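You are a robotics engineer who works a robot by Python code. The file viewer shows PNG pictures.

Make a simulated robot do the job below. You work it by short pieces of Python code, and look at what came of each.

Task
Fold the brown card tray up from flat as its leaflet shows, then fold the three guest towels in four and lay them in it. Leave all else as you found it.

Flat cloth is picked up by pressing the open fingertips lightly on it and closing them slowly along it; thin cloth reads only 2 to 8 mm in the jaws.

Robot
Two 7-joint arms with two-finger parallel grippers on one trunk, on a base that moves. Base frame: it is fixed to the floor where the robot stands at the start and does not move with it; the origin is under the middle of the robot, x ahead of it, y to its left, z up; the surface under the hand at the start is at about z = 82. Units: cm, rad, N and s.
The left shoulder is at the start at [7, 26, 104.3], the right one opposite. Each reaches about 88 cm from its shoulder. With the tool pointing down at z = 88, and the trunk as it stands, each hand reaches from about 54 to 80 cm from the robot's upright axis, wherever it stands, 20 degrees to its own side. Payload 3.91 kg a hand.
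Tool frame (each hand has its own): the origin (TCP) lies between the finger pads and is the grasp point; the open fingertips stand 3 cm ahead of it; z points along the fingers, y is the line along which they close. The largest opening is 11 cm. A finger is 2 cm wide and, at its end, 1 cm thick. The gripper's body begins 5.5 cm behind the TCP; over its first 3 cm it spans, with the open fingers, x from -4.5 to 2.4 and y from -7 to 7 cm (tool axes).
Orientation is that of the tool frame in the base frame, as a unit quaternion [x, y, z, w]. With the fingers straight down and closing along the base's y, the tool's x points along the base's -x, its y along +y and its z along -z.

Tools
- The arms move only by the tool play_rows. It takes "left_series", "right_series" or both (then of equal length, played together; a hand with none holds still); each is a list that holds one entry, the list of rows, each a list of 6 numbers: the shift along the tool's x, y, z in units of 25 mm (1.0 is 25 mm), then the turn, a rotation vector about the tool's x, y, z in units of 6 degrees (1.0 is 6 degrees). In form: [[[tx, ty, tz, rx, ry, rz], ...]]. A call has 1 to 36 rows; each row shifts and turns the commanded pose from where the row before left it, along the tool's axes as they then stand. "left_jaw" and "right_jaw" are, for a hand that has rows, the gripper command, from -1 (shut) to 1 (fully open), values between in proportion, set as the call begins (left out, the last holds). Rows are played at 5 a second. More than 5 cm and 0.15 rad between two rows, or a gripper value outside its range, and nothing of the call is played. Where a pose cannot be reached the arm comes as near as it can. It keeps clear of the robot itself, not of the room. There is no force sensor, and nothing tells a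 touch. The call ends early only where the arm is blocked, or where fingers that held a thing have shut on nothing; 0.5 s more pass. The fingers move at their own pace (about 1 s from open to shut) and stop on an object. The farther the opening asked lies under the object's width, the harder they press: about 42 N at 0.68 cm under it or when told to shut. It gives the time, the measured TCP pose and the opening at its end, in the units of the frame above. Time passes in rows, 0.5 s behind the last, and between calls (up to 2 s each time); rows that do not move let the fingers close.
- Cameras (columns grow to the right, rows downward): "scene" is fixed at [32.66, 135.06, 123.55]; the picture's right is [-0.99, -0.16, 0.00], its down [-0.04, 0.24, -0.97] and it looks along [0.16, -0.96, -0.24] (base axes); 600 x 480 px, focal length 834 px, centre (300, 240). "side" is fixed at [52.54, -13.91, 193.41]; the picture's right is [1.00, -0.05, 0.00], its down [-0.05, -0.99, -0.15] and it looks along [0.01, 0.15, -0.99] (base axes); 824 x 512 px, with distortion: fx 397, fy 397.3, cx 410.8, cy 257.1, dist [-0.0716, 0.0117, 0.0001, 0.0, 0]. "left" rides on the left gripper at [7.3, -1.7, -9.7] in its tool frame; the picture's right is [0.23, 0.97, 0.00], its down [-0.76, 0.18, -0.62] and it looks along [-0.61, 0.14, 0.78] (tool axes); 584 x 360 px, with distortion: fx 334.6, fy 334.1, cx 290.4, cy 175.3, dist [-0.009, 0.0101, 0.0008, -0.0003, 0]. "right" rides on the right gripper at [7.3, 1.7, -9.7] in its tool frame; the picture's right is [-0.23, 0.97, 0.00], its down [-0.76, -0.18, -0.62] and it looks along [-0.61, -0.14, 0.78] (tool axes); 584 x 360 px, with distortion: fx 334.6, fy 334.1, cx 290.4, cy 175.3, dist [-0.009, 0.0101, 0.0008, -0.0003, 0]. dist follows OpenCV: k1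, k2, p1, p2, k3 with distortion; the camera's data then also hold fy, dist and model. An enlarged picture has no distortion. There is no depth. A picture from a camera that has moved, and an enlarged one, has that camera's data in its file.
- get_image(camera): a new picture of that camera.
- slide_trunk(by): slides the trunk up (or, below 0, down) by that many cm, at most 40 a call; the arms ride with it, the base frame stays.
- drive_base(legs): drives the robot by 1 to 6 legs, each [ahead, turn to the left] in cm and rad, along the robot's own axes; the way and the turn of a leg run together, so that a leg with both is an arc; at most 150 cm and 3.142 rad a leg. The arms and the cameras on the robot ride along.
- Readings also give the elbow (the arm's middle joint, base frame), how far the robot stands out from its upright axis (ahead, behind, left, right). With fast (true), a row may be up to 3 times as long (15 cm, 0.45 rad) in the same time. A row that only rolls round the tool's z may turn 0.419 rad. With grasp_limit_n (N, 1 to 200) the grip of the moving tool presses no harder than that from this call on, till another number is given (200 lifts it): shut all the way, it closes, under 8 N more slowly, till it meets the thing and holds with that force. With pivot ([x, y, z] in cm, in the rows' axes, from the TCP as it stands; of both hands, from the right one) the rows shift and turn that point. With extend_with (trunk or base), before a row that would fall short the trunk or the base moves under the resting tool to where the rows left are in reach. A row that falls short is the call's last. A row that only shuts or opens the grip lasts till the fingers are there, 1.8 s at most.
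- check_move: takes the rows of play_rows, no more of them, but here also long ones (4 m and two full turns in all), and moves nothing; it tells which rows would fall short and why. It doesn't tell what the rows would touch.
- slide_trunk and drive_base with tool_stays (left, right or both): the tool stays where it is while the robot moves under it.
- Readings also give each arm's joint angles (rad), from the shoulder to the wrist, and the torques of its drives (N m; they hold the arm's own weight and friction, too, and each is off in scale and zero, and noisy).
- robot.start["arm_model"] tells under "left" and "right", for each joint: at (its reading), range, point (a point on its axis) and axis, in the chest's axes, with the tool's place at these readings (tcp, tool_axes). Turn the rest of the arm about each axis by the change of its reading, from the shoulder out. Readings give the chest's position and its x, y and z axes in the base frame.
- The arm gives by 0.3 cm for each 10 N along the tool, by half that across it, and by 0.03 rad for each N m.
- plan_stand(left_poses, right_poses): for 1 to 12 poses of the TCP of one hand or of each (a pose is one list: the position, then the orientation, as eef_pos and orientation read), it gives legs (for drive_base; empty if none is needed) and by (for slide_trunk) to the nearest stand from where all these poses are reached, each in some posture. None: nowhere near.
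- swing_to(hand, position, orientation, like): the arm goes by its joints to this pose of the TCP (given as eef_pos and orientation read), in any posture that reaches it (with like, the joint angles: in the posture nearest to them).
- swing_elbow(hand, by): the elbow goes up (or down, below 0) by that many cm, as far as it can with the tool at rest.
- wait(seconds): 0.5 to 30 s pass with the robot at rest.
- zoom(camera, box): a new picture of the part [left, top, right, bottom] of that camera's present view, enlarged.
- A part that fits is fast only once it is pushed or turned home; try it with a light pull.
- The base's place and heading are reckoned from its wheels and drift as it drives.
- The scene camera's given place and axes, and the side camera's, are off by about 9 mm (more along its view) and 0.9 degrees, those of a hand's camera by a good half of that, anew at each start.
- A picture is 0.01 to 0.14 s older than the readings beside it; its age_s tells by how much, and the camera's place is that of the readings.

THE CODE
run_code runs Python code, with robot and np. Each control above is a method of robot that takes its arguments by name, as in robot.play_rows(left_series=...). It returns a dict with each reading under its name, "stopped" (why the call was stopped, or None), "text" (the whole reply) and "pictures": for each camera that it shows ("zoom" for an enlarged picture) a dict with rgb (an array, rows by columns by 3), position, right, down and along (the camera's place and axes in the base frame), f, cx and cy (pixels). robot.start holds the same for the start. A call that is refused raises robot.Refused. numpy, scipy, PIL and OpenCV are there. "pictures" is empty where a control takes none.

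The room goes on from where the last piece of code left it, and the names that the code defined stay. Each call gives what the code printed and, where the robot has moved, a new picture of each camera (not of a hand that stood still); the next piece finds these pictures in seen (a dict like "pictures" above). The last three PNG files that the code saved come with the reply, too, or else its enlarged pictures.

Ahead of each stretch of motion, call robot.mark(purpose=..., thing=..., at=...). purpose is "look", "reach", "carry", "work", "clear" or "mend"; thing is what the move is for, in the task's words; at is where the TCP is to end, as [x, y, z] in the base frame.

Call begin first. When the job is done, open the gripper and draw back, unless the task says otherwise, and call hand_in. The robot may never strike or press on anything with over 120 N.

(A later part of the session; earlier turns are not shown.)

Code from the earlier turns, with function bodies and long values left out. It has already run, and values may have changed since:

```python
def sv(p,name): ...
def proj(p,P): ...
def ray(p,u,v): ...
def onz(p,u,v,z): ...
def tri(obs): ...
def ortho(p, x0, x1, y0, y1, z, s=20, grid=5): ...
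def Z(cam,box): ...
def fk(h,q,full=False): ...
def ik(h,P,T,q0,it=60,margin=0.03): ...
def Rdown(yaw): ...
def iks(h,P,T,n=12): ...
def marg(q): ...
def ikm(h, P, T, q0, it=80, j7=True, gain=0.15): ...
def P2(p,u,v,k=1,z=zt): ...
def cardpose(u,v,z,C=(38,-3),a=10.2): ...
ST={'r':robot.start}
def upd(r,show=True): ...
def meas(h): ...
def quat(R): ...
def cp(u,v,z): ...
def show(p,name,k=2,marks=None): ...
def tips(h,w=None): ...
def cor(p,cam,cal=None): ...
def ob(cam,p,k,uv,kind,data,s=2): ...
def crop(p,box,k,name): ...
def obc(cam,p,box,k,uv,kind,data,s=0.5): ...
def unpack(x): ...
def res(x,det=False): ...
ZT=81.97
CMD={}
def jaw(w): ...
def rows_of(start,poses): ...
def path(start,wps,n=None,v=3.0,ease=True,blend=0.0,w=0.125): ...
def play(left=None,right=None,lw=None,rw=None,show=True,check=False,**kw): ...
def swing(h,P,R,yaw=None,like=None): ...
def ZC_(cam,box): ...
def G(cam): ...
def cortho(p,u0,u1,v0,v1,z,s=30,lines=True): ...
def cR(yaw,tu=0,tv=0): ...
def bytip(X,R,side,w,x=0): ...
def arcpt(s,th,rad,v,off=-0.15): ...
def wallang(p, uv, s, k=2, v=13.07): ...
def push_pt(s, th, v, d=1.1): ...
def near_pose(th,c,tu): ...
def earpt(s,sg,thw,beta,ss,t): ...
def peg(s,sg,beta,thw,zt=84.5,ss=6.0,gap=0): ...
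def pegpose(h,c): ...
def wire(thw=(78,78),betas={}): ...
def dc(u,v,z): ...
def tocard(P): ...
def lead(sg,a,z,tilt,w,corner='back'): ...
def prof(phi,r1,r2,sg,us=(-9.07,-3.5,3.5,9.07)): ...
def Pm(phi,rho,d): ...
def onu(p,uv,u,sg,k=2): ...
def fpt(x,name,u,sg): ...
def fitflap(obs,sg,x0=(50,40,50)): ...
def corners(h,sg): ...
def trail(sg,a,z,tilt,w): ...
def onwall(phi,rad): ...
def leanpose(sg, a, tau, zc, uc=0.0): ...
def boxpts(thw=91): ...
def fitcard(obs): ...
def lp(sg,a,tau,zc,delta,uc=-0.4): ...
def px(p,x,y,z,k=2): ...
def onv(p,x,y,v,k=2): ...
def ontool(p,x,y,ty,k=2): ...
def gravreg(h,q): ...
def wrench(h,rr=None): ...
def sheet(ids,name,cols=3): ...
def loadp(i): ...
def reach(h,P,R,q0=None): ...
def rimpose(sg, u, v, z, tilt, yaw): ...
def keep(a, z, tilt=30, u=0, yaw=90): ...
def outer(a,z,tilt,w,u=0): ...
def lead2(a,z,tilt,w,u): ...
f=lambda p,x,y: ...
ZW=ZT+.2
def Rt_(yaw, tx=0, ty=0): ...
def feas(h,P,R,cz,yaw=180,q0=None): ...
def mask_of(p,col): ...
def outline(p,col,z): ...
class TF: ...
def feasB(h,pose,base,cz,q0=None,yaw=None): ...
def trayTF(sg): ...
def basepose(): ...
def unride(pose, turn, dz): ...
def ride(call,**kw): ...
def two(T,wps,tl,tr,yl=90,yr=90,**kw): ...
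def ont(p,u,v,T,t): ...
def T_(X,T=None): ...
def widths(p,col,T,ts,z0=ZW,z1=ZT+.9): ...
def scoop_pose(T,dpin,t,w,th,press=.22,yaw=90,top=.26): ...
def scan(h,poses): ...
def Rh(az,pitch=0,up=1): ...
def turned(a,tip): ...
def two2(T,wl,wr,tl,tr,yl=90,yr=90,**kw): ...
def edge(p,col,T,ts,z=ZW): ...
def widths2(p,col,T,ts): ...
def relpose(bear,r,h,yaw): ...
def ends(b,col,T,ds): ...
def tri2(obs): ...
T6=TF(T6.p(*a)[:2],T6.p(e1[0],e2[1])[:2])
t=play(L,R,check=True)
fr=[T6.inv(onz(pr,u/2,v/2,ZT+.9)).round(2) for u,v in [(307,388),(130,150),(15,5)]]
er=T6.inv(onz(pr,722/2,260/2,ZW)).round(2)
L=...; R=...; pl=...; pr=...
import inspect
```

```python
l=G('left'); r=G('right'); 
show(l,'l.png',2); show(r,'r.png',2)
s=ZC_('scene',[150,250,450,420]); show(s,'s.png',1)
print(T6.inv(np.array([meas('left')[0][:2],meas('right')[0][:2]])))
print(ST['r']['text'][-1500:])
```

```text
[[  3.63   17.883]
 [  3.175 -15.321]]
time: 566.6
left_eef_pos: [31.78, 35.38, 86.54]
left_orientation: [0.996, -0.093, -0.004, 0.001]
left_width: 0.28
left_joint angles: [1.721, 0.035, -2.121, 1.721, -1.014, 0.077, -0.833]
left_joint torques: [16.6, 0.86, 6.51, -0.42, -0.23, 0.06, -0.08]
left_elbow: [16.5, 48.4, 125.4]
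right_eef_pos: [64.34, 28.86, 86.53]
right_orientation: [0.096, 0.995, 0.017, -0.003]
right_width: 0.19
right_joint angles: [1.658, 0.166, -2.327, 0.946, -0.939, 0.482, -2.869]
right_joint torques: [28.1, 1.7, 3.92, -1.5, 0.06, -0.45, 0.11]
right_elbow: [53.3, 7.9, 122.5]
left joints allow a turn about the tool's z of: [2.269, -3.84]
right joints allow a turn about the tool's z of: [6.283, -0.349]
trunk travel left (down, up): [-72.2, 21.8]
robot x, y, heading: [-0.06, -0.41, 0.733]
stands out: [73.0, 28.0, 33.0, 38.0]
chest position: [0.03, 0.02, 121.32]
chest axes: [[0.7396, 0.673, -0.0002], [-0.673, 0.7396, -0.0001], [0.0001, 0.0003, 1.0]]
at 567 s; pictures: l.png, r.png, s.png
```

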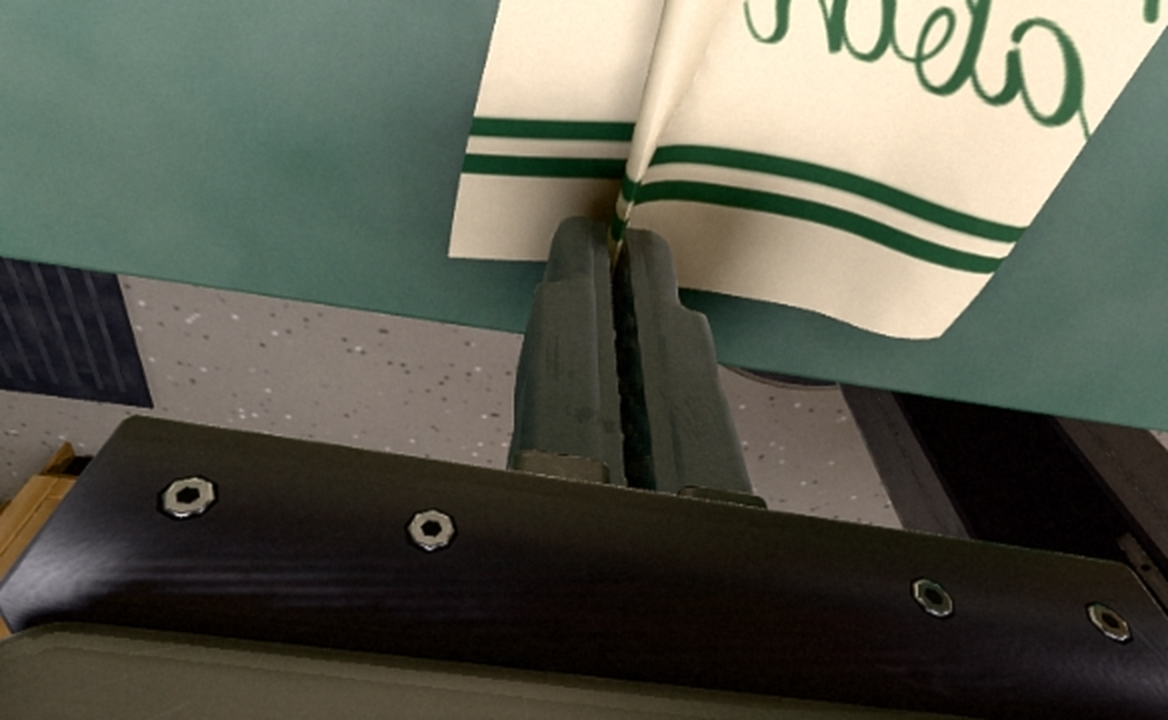

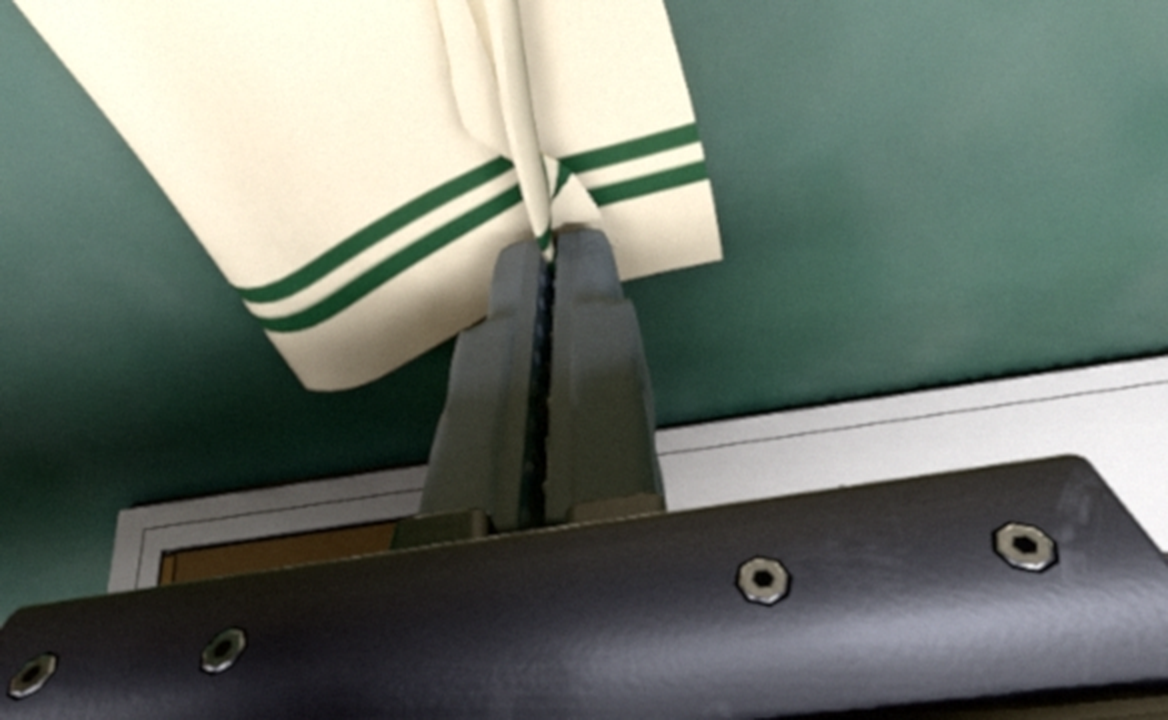

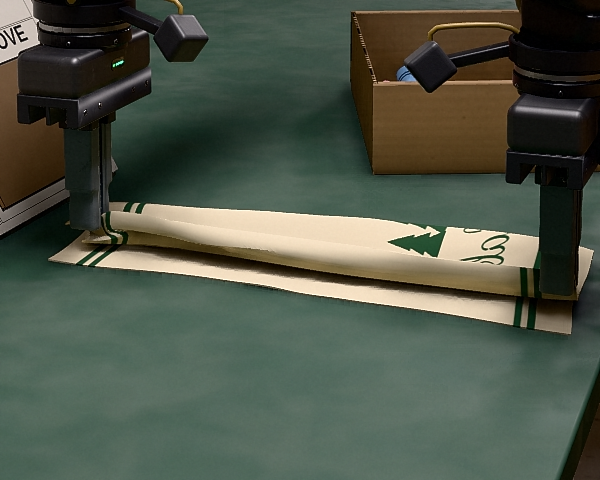

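```python
tl=T6.tip(4.1,17.35,1.35,90,0); tr=T6.tip(2.6,-15.65,1.9,270,0)
robot.mark(purpose='work',thing='cream guest towel',at=[float(x) for x in tr[0]])
L=path(CMD['left'],[tl],n=3); R=path(CMD['right'],[tr],n=3)
play(L,R,show=False)
b=ZC_('side',[310,120,480,230])
r=G('right'); show(r,'r.png',2)
s=ZC_('scene',[150,250,450,420]); show(s,'s.png',1)
widths2(b,'cream',T6,[18,14,10,6,-15,-16])
```

```text
left rows 3 meas-cmd [-0.55  -0.265  0.17 ] [-0.083  0.353 -0.13 ]
   right rows 3 meas-cmd [-0.349 -0.284 -0.37 ] [ 0.063  0.685 -0.369]
[(18, -5.75, -1.16), (14, -5.15, 6.8), (10, -4.79, 6.48), (6, -4.06, 6.45)]
at 568 s; pictures: scene, right, side, r.png, s.png
```

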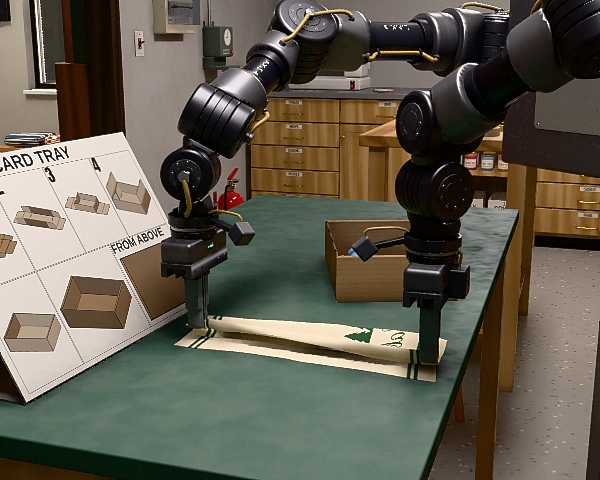

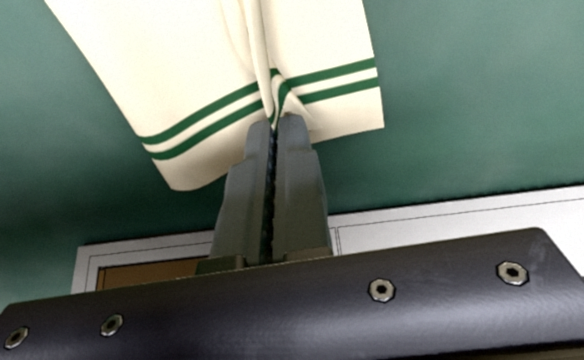

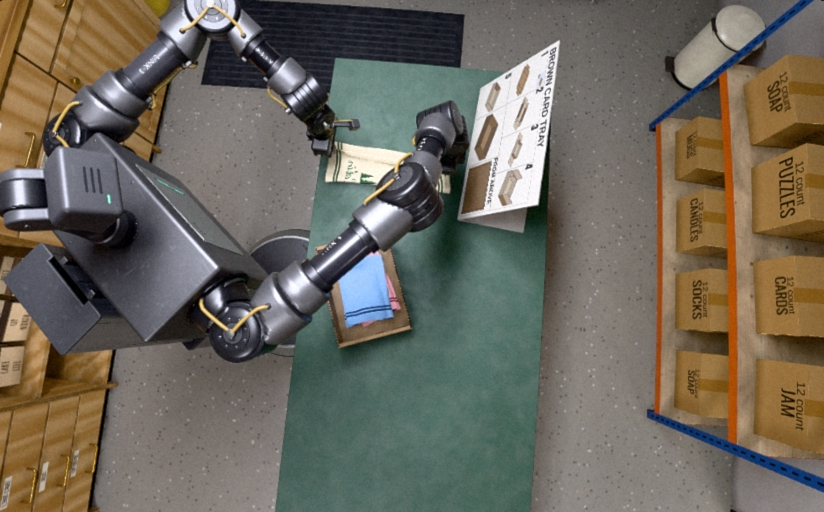

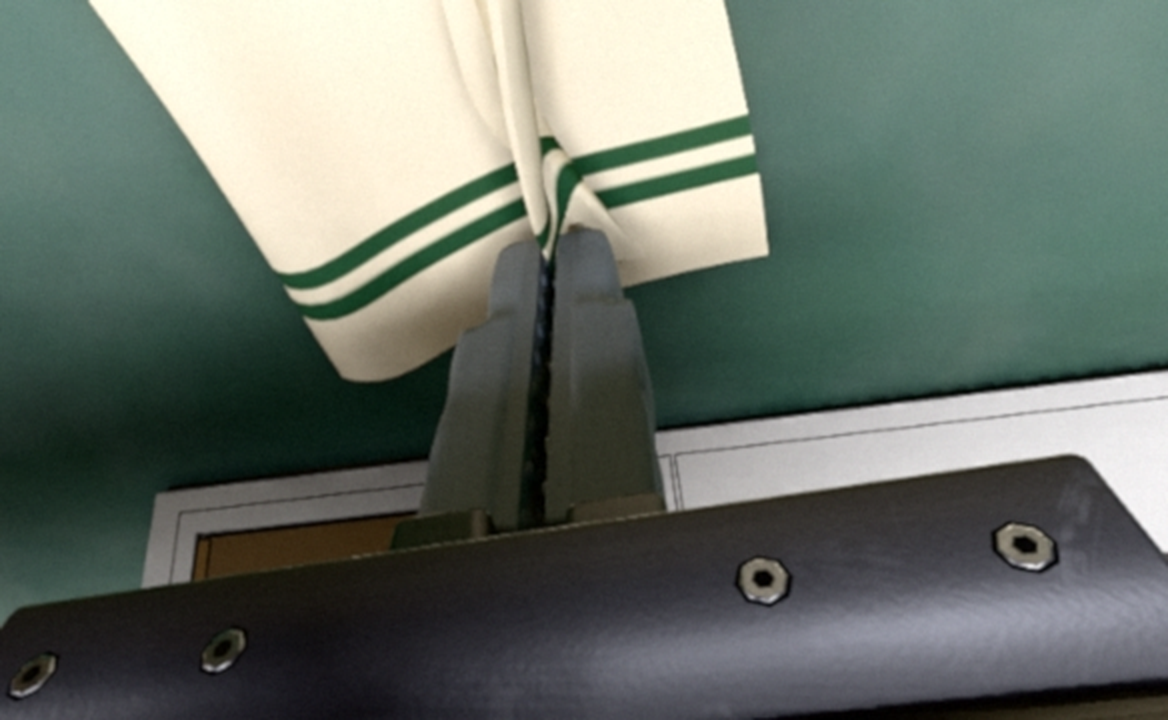

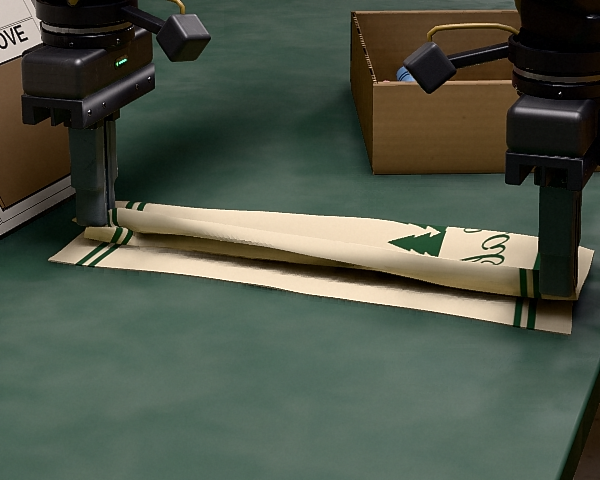

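```python
ul=T6.tip(4.1,17.35,8,90,0); ur=T6.tip(2.6,-15.0,8,270,0)
robot.mark(purpose='clear',thing='cream guest towel',at=[float(x) for x in ur[0]])
L=[CMD['left']]*2+path(CMD['left'],[ul],n=5); R=[CMD['right']]*2+path(CMD['right'],[ur],n=5)
play(L,R,lw=9,rw=9,show=False)
b=ZC_('side',[310,120,480,230])
r=G('right'); show(r,'r.png',2)
s=ZC_('scene',[150,250,450,420]); show(s,'s.png',1); show(b,'b.png',1)
widths2(b,'cream',T6,[18,14,10,6,-15,-16])
```

```text
left rows 7 meas-cmd [-0.51  -0.215  0.17 ] [-0.072  0.467 -0.13 ]
   right rows 7 meas-cmd [-0.26  -0.293 -0.4  ] [ 0.063  0.685 -0.483]
[(18, -5.63, -1.69), (14, -5.12, 7.19), (10, -4.86, 7.2), (6, -4.19, 7.56)]
at 570 s; pictures: scene, right, left, side, r.png, s.png, b.png
```

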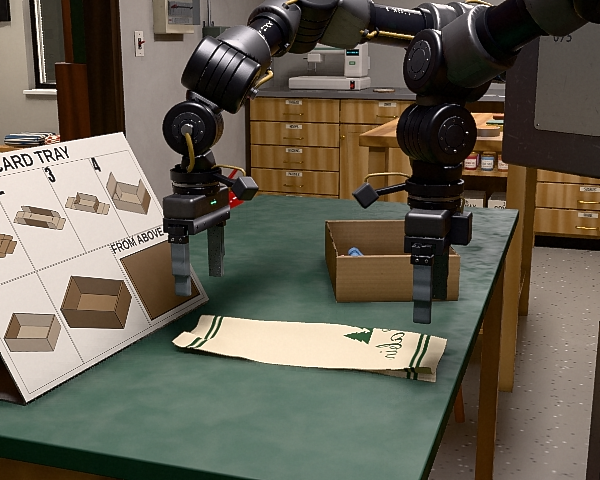

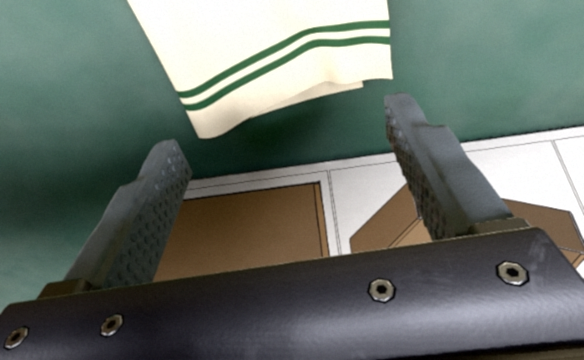

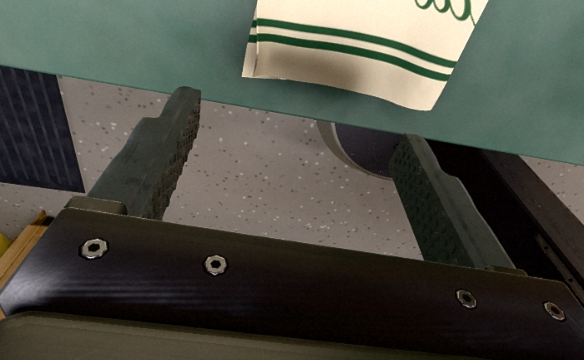

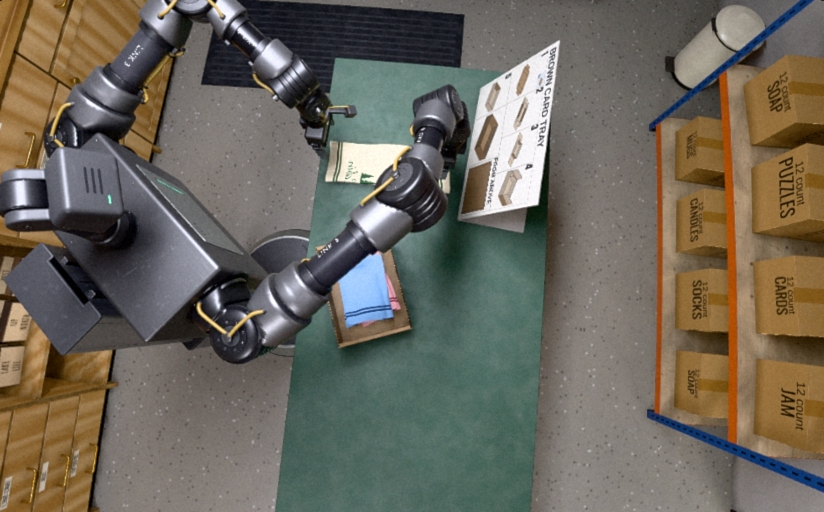

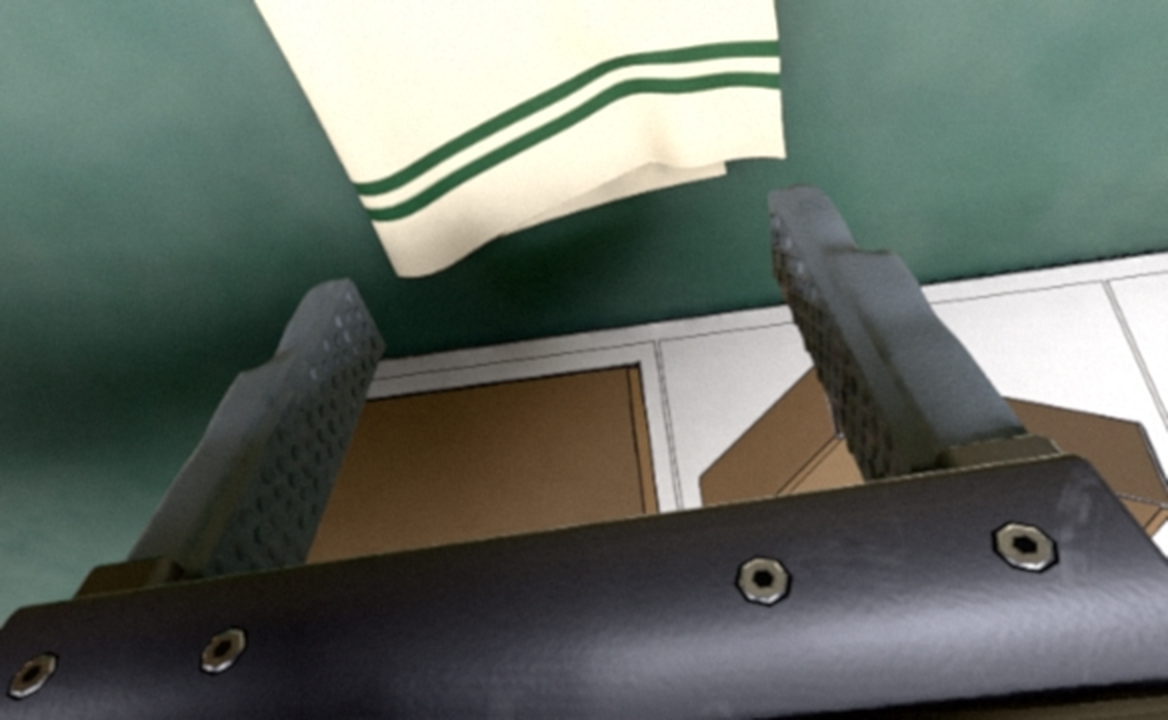

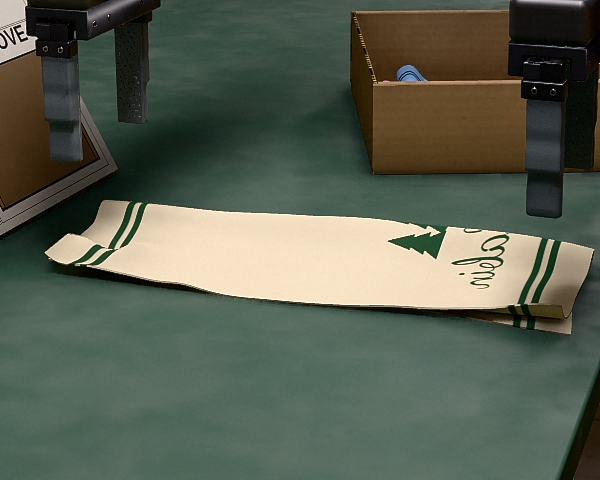

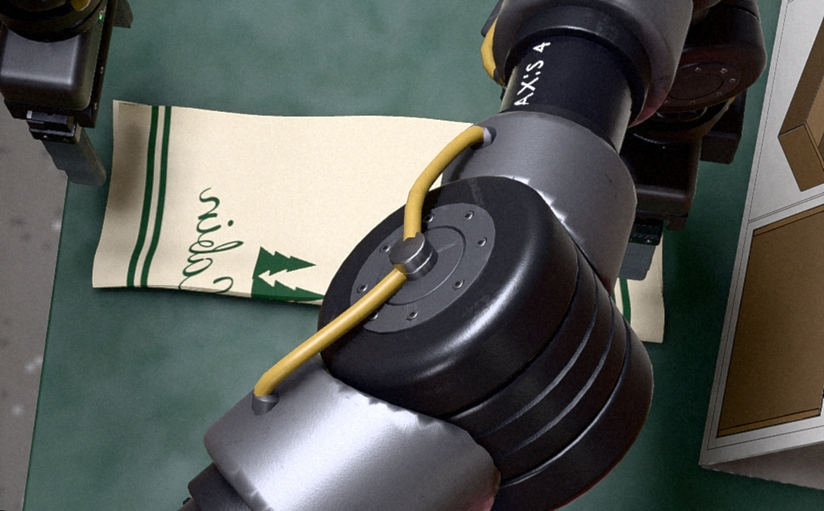

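```python
l=G('left'); r=G('right'); s=ZC_('scene',[150,250,450,420])
# right end
for nm,(u,v),z in [('top far',(785/2,157/2),ZT+1.2),('low far',(725/2,174/2),ZT+.2),('fold',(405/2,275/2),ZT+.9)]:
    print(nm,T6.inv(np.array([onz(r,u,v,z)[:2]])))
for nm,(u,v),z in [('low far',(243,77),ZT+.2),('top far',(253,77),ZT+1),('fold',(430,110),ZT+.9)]:
    print('L',nm,T6.inv(np.array([onz(l,u,v,z)[:2]])))
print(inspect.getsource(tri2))
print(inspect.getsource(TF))
s1=ZC_('scene',[160,305,230,360]); s2=ZC_('scene',[385,325,455,390]); show(s1,'s1.png',1); show(s2,'s2.png',1)
show(ZC_('left',[220,0,480,150]),'l.png',1)
print(relpose(42,52,20,110), basepose())
```

```text
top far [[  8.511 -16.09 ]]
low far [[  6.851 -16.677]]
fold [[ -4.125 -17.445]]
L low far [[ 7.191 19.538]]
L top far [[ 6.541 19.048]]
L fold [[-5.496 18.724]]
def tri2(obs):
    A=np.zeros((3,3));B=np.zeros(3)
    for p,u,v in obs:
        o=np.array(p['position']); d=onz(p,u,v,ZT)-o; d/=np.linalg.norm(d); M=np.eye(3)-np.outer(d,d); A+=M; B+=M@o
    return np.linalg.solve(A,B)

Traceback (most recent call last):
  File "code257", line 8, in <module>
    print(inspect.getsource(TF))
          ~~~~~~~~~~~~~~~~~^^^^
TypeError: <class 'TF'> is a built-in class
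at 570 s; pictures: 915_zoom.png
```

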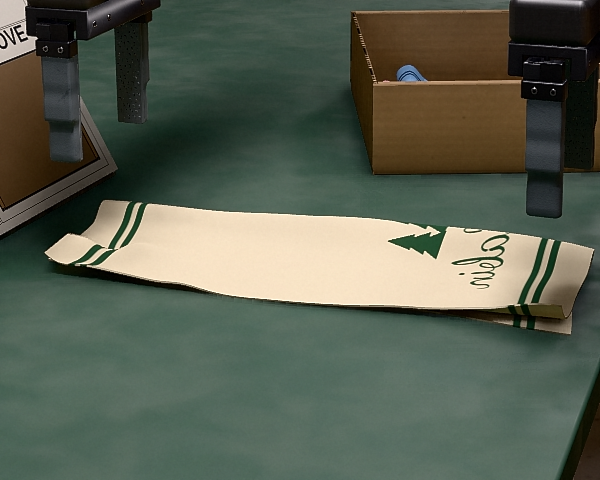

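```python
s1=ZC_('scene',[160,305,230,360]); s2=ZC_('scene',[385,325,455,390]); show(s1,'s1.png',1); show(s2,'s2.png',1)
show(ZC_('left',[220,0,480,150]),'l.png',1)
print(relpose(42,52,20,110), basepose())
print(CMD)
pl=relpose(42,52,20,110)
L=path(CMD['left'],[pl],v=3.0)
R=path(CMD['right'],[T6.tip(-4.6,1.3,8,180,0)],v=3.0)
print(len(L),len(R))
play(L,R,check=True)
```

```text
(array([  5.377,  51.305, 104.97 ]), array([[ 0.883, -0.47 ,  0.   ],
       [-0.47 , -0.883,  0.   ],
       [ 0.   ,  0.   , -1.   ]])) (array([-0.06, -0.41,  0.  ]), 0.733)
{'right': (array([63.92 , 28.353, 92.97 ]), array([[-0.983,  0.183, -0.   ],
       [ 0.183,  0.983, -0.   ],
       [-0.   , -0.   , -1.   ]])), 'left': (array([32.39 , 35.745, 92.97 ]), array([[ 0.983, -0.183, -0.   ],
       [-0.183, -0.983, -0.   ],
       [ 0.   ,  0.   , -1.   ]]))}
15 17
every row is in reach
at 570 s; pictures: scene, side, s1.png, s2.png, l.png
```

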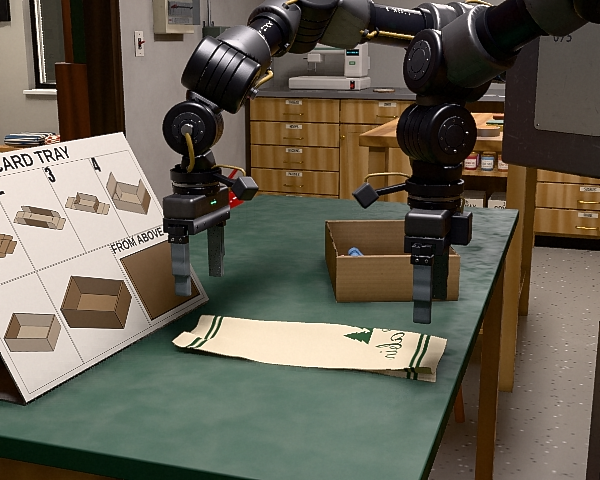

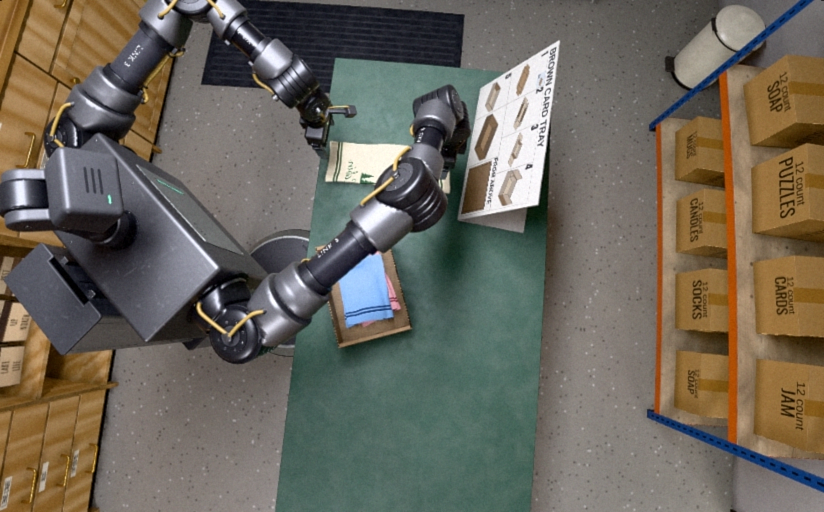

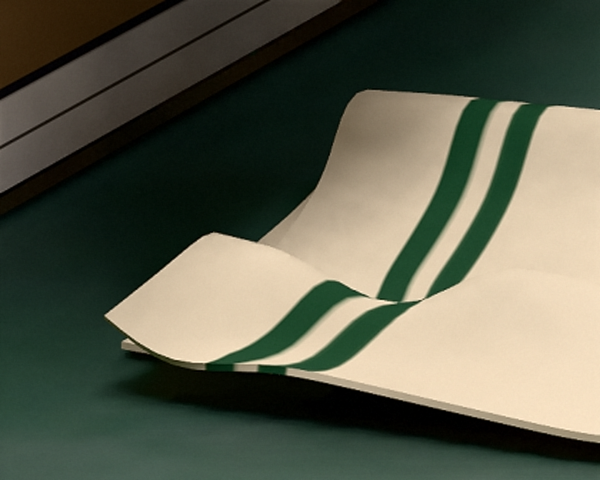

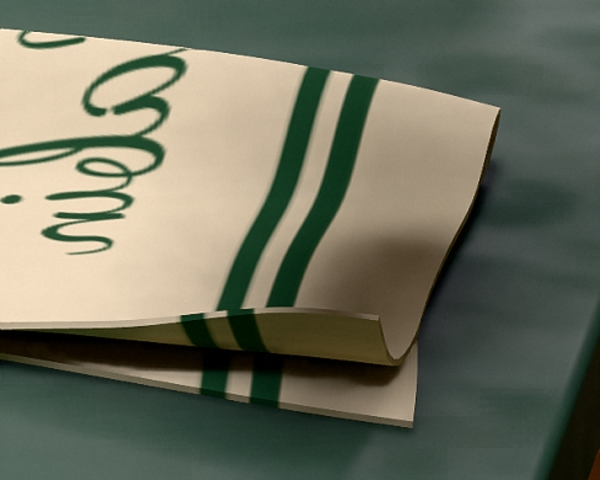

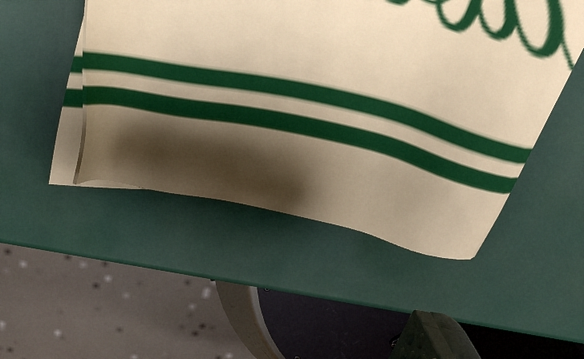

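```python
pl=relpose(42,52,20,110)
hv=T6.tip(-3.8,0.6,7,183,0)
robot.mark(purpose='reach',thing='cream guest towel',at=[float(x) for x in hv[0]])
R=path(CMD['right'],[hv],v=3.0)
L=path(CMD['left'],[pl],n=len(R))
play(L,R,show=False)
b=ZC_('side',[310,120,480,230]); show(b,'b.png',1)
r=G('right'); show(r,'r.png',2)
s=ZC_('scene',[150,250,450,420]); show(s,'s.png',1)
ends(b,'cream',T6,range(-4,8))
widths2(b,'cream',T6,[18,14,10,6,2,-2,-6,-10,-14,-16])
widths2(r,'cream',T6,[14,10,6,2,-2,-6,-10,-14])
print(T6.inv(np.array([meas('right')[0][:2]])),meas('right')[0][2]-3-ZT)
```

```text
left rows 17 meas-cmd [-0.477 -0.165  0.28 ] [ 0.055  0.222 -0.126]
   right rows 17 meas-cmd [-0.302 -0.124 -0.21 ] [ 0.118  0.561 -0.488]
[(-4, -17.8, 18.6), (-3, -17.7, 18.5), (-2, -22.3, 18.4), (-1, -22.4, 18.3), (0, -22.5, 18.4), (1, -22.6, 18.3), (2, -22.7, 18.4), (3, -22.6, 18.4), (4, -24.5, 18.6), (5, -25.9, 18.7), (6, -27.0, 18.9), (7, -26.9, 19.0)]
[(18, -5.62, 7.12), (14, -5.13, 7.19), (10, -4.86, 4.28)]
[(14, -5.47, 2.68), (10, -5.32, 1.97), (6, -4.73, 1.23), (2, -5.02, 0.5), (-2, -4.97, -0.22), (-6, -4.91, -0.95), (-10, -4.6, -1.68), (-14, -4.34, -2.42)]
[[-3.978  0.874]] 6.790000000000006
at 574 s; pictures: scene, right, left, side, b.png, r.png, s.png
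```

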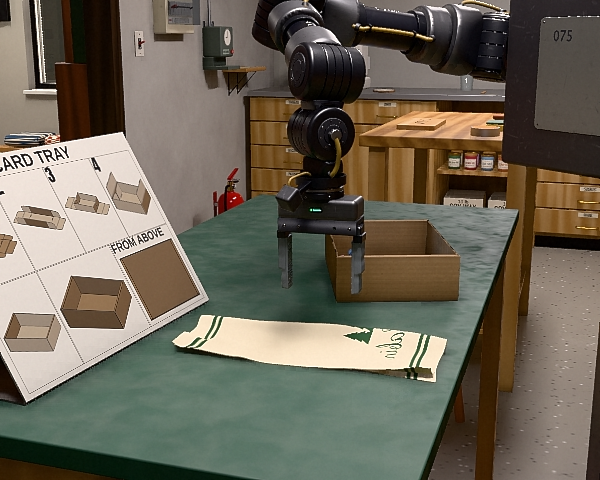

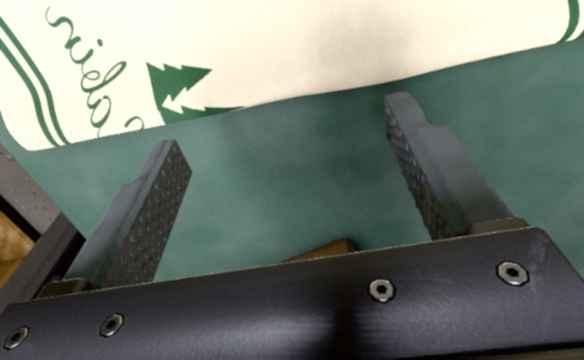

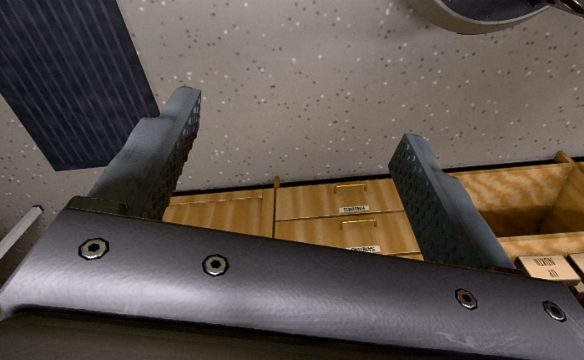

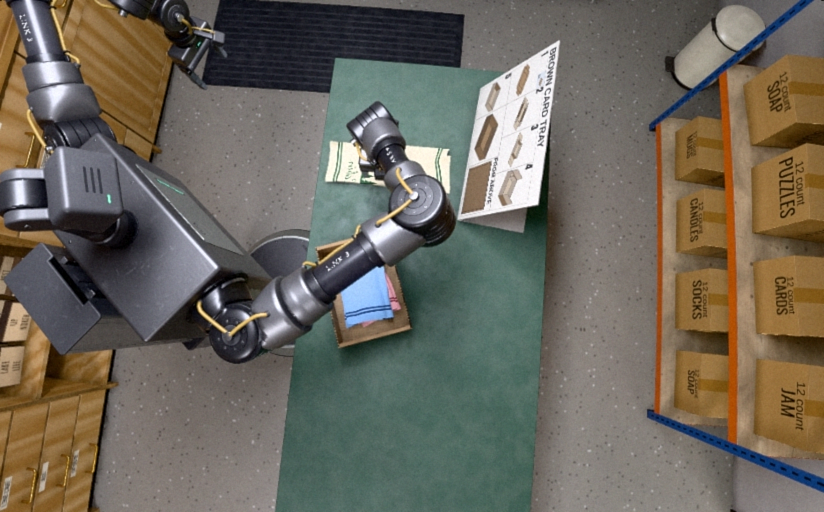

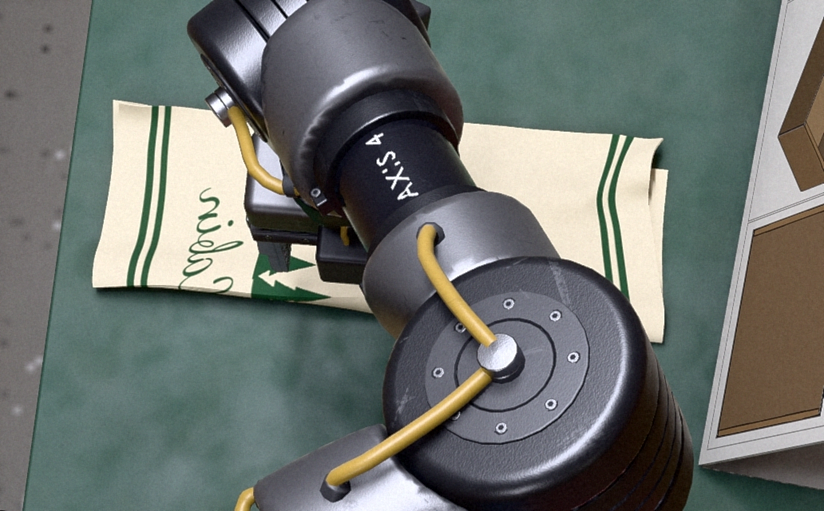

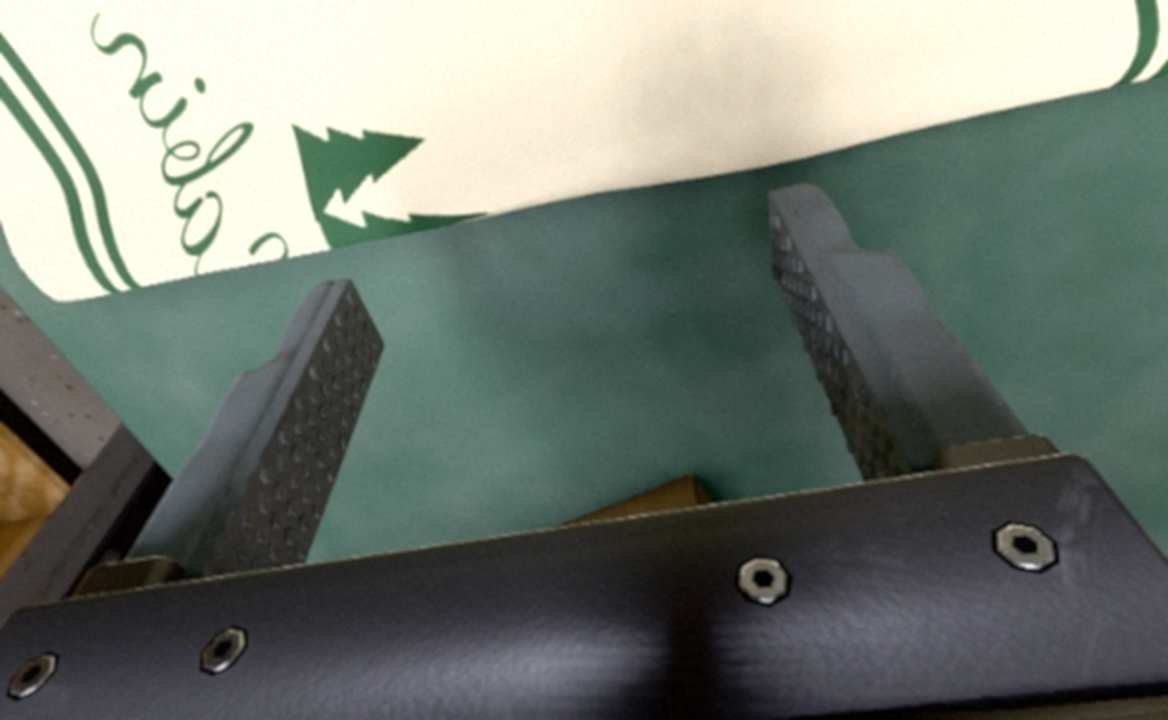

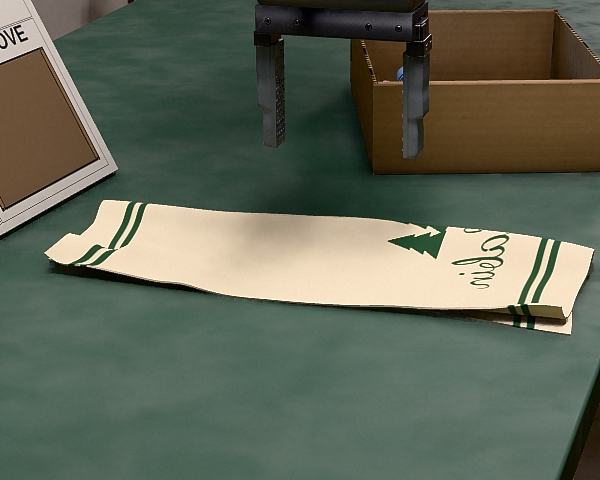

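```python
db=T6.tip(-3.85,0.5,0.12,183,0)
robot.mark(purpose='work',thing='cream guest towel',at=[float(x) for x in db[0]])
R=path(CMD['right'],[T6.tip(-3.85,0.5,2.2,183,0),db],n=7,blend=0.5)
play(None,R,show=False)
print(T6.inv(np.array([meas('right')[0][:2]])),meas('right')[0][2]-3-ZT)
s=ZC_('scene',[230,290,370,400]); show(s,'s.png',1)
r=G('right'); show(r,'r.png',2)
```

```text
right rows 7 meas-cmd [-0.411 -0.107  0.11 ] [ 0.183  0.313 -0.327]
[[-4.03   0.885]] 0.23000000000000398
at 576 s; pictures: scene, right, side, s.png, r.png
```

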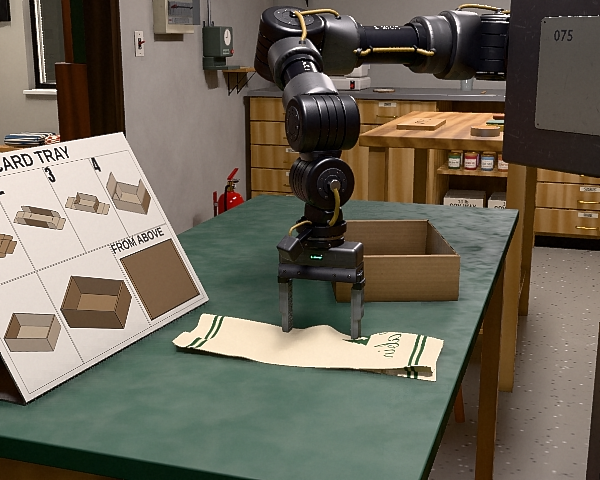

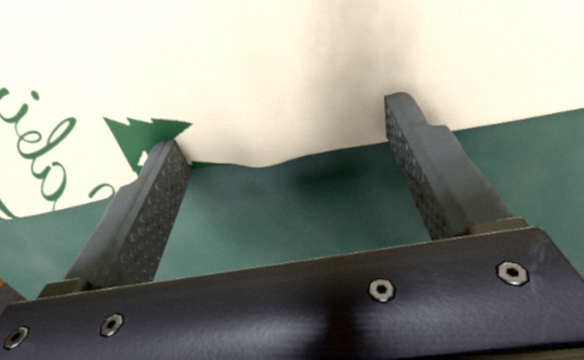

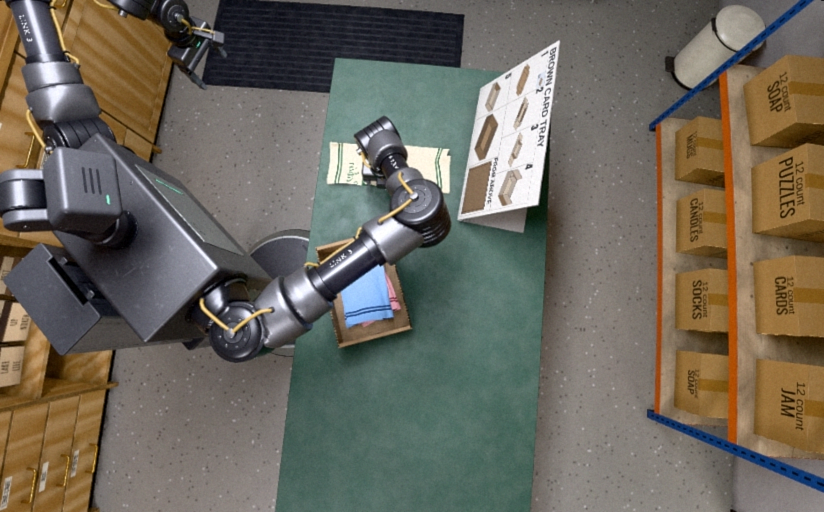

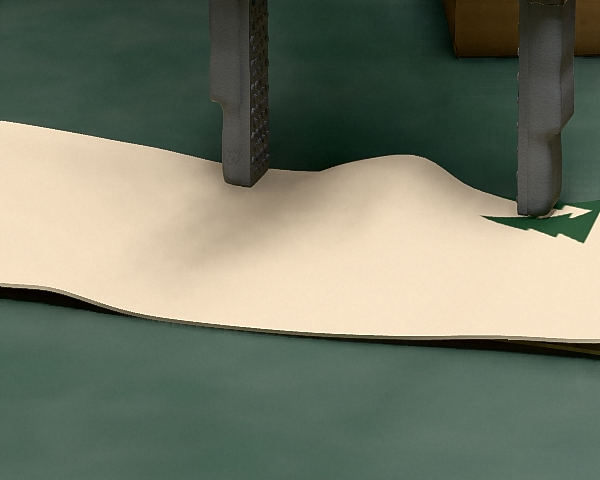

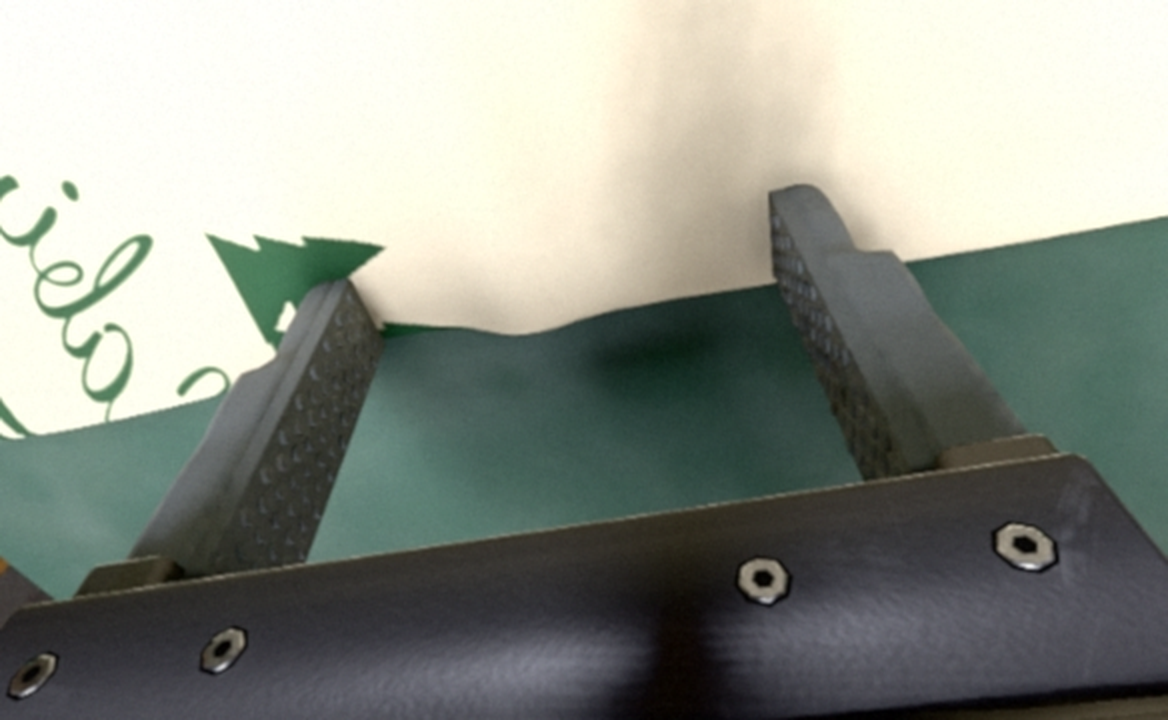

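```python
b=ZC_('side',[310,120,480,230]); show(b,'b0.png',1)
ends(b,'cream',T6,range(-5,8))
pr=T6.tip(1.9,0.7,0.24,183,0)
robot.mark(purpose='reach',thing='cream guest towel',at=[float(x) for x in pr[0]])
R=path(CMD['right'],[T6.tip(-3.85,0.5,3.0,183,0),T6.tip(1.9,0.7,3.0,183,0),pr],n=10,blend=1.0)
play(None,R,show=False)
print(T6.inv(np.array([meas('right')[0][:2]])),meas('right')[0][2]-3-ZT)
b=ZC_('side',[310,120,480,230]); show(b,'b.png',1)
ends(b,'cream',T6,range(-5,8))
s=ZC_('scene',[150,250,450,420]); show(s,'s.png',1)
r=G('right'); show(r,'r.png',2)
```

```text
[(-5, -17.7, 18.0), (-4, -17.7, 18.0), (-3, -17.7, 18.0), (-2, -22.4, 17.9), (-1, -22.4, 18.0), (0, -22.5, 18.0), (1, -22.6, 18.1), (2, -22.7, 18.2), (3, -22.7, 18.3), (4, -24.5, 18.5), (5, -26.0, 18.7), (6, -27.0, 18.9), (7, -26.9, 18.8)]
   right rows 10 meas-cmd [-0.316 -0.117  0.   ] [ 0.183  0.313 -0.488]
[[1.728 0.99 ]] 0.23999999999999488
[(-5, -17.7, 18.0), (-4, -22.2, 18.1), (-3, -22.3, 18.0), (-2, -22.3, 18.0), (-1, -22.4, 18.0), (0, -22.4, 18.0), (1, -22.6, 18.1), (2, -22.6, 18.2), (3, -22.7, 18.3), (4, -24.5, 18.5), (5, -26.2, 18.7), (6, -27.0, 18.9), (7, -26.9, 18.8)]
at 578 s; pictures: scene, right, side, b.png, s.png, r.png
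```

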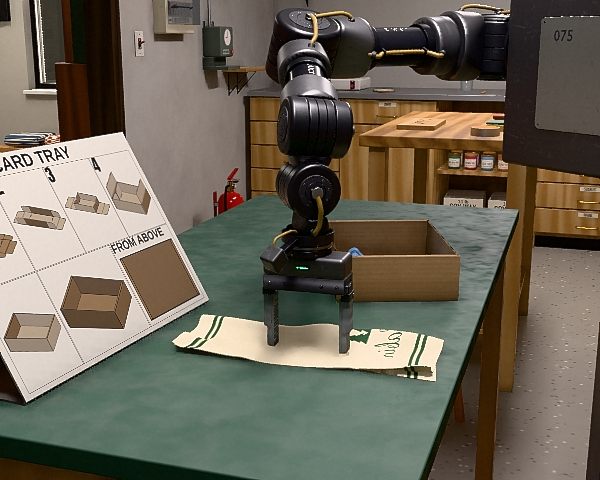

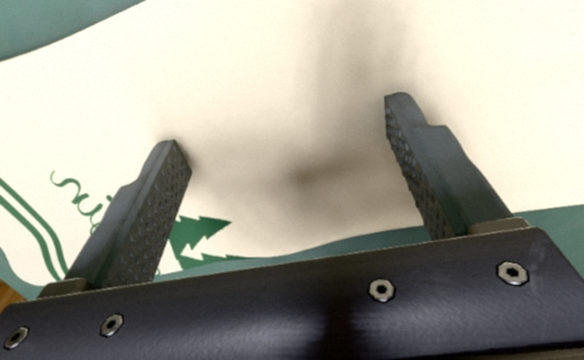

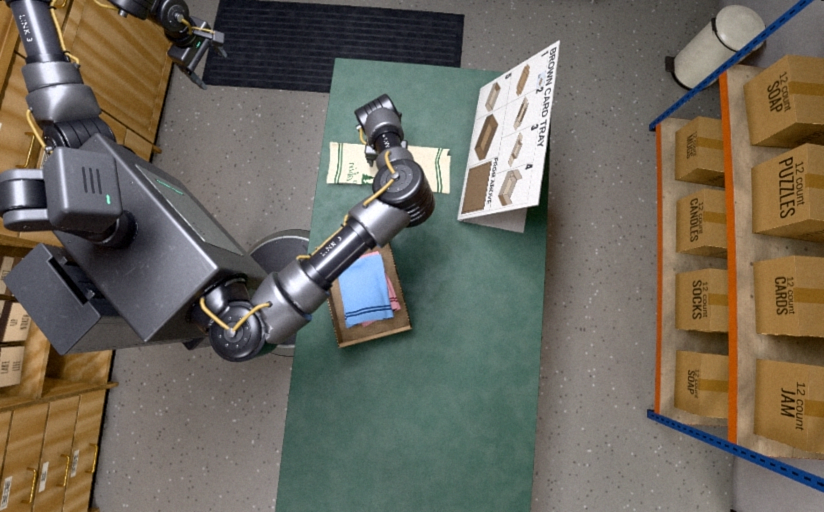

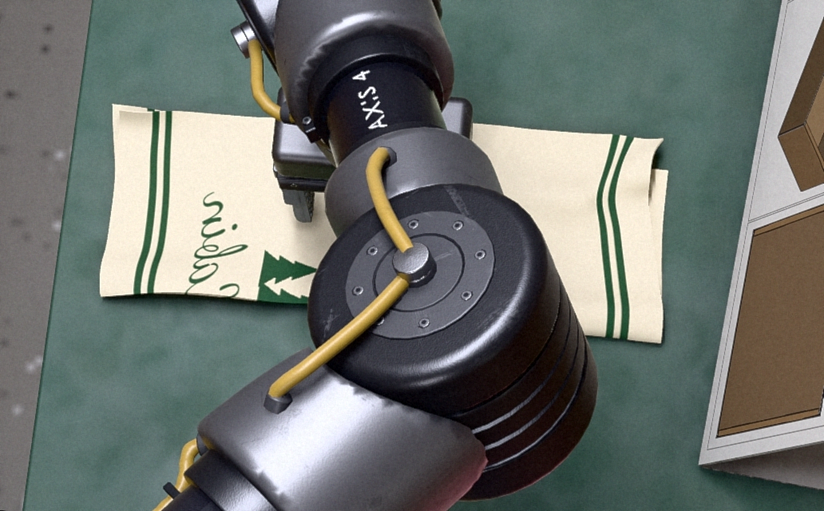

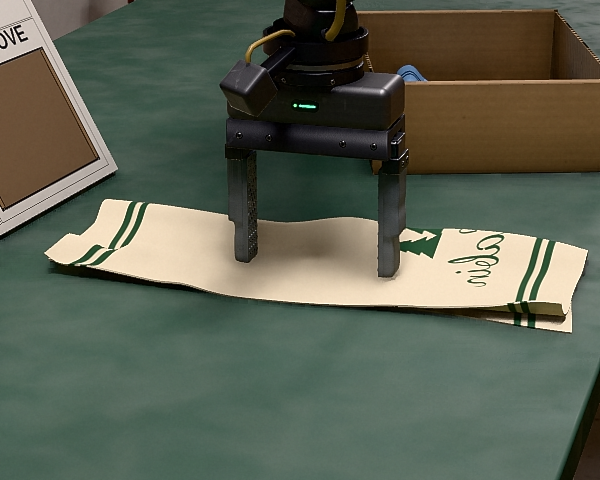

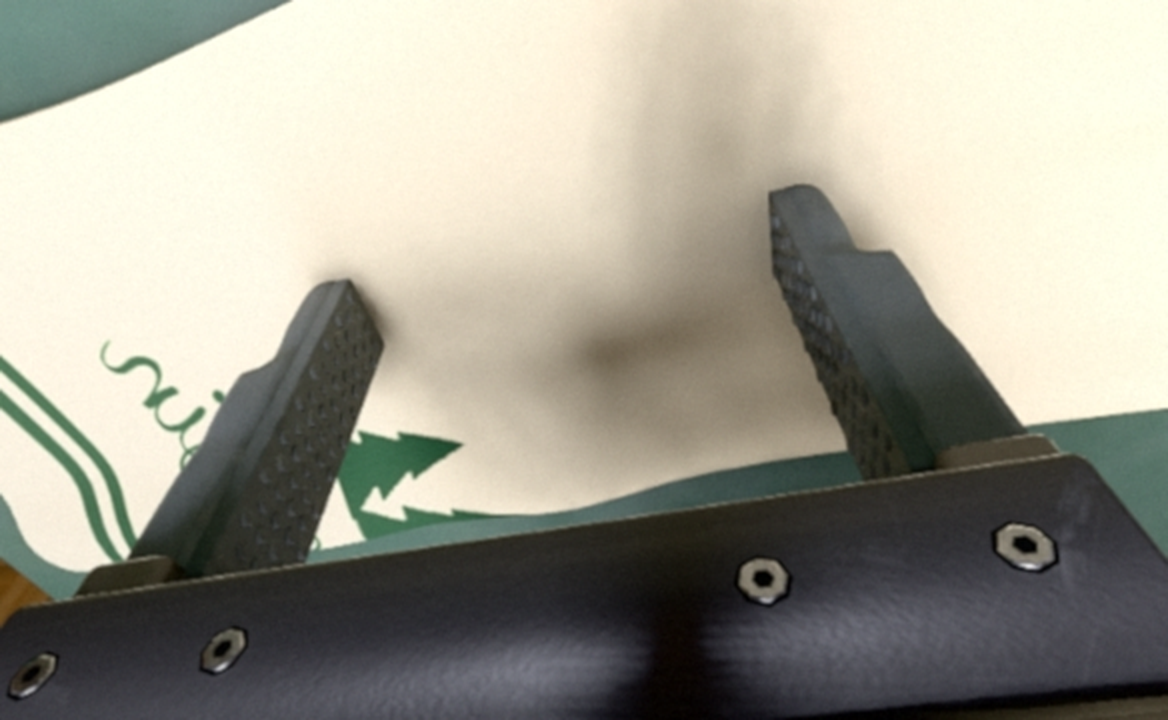

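```python
robot.mark(purpose='work',thing='cream guest towel',at=[float(x) for x in CMD['right'][0]])
for w in (7.4,5.8,4.2,2.7):
    play(None,None,rw=w,show=False); print(w,ST['r']['right_width'])
b=ZC_('side',[310,120,480,230]); show(b,'b.png',1)
ends(b,'cream',T6,range(-5,8))
s=ZC_('scene',[190,280,430,410]); show(s,'s.png',1)
r=G('right'); show(r,'r.png',2)
```

```text
right rows 1 meas-cmd [-0.296 -0.077  0.   ] [-0.065  0.248 -0.65 ]
7.4 7.22
   right rows 1 meas-cmd [-0.326 -0.077 -0.01 ] [-0.065  0.248 -0.65 ]
5.8 5.64
   right rows 1 meas-cmd [-0.286 -0.067 -0.02 ] [-0.076  0.086 -0.737]
4.2 4.12
   right rows 1 meas-cmd [-0.286 -0.087 -0.01 ] [-0.13   0.496 -0.737]
2.7 2.57
[(-5, -14.6, 15.1), (-4, -14.7, 15.2), (-3, -14.7, 15.2), (-2, -14.5, 15.0), (-1, -14.3, 15.0), (0, -14.2, 15.1), (1, -14.1, 15.1), (2, -14.0, 15.1), (3, -13.9, 15.2), (4, -13.8, 15.4), (5, -13.9, 15.6), (6, -13.8, 15.8), (7, -12.8, 15.9)]
at 582 s; pictures: scene, right, side, b.png, s.png, r.png
```

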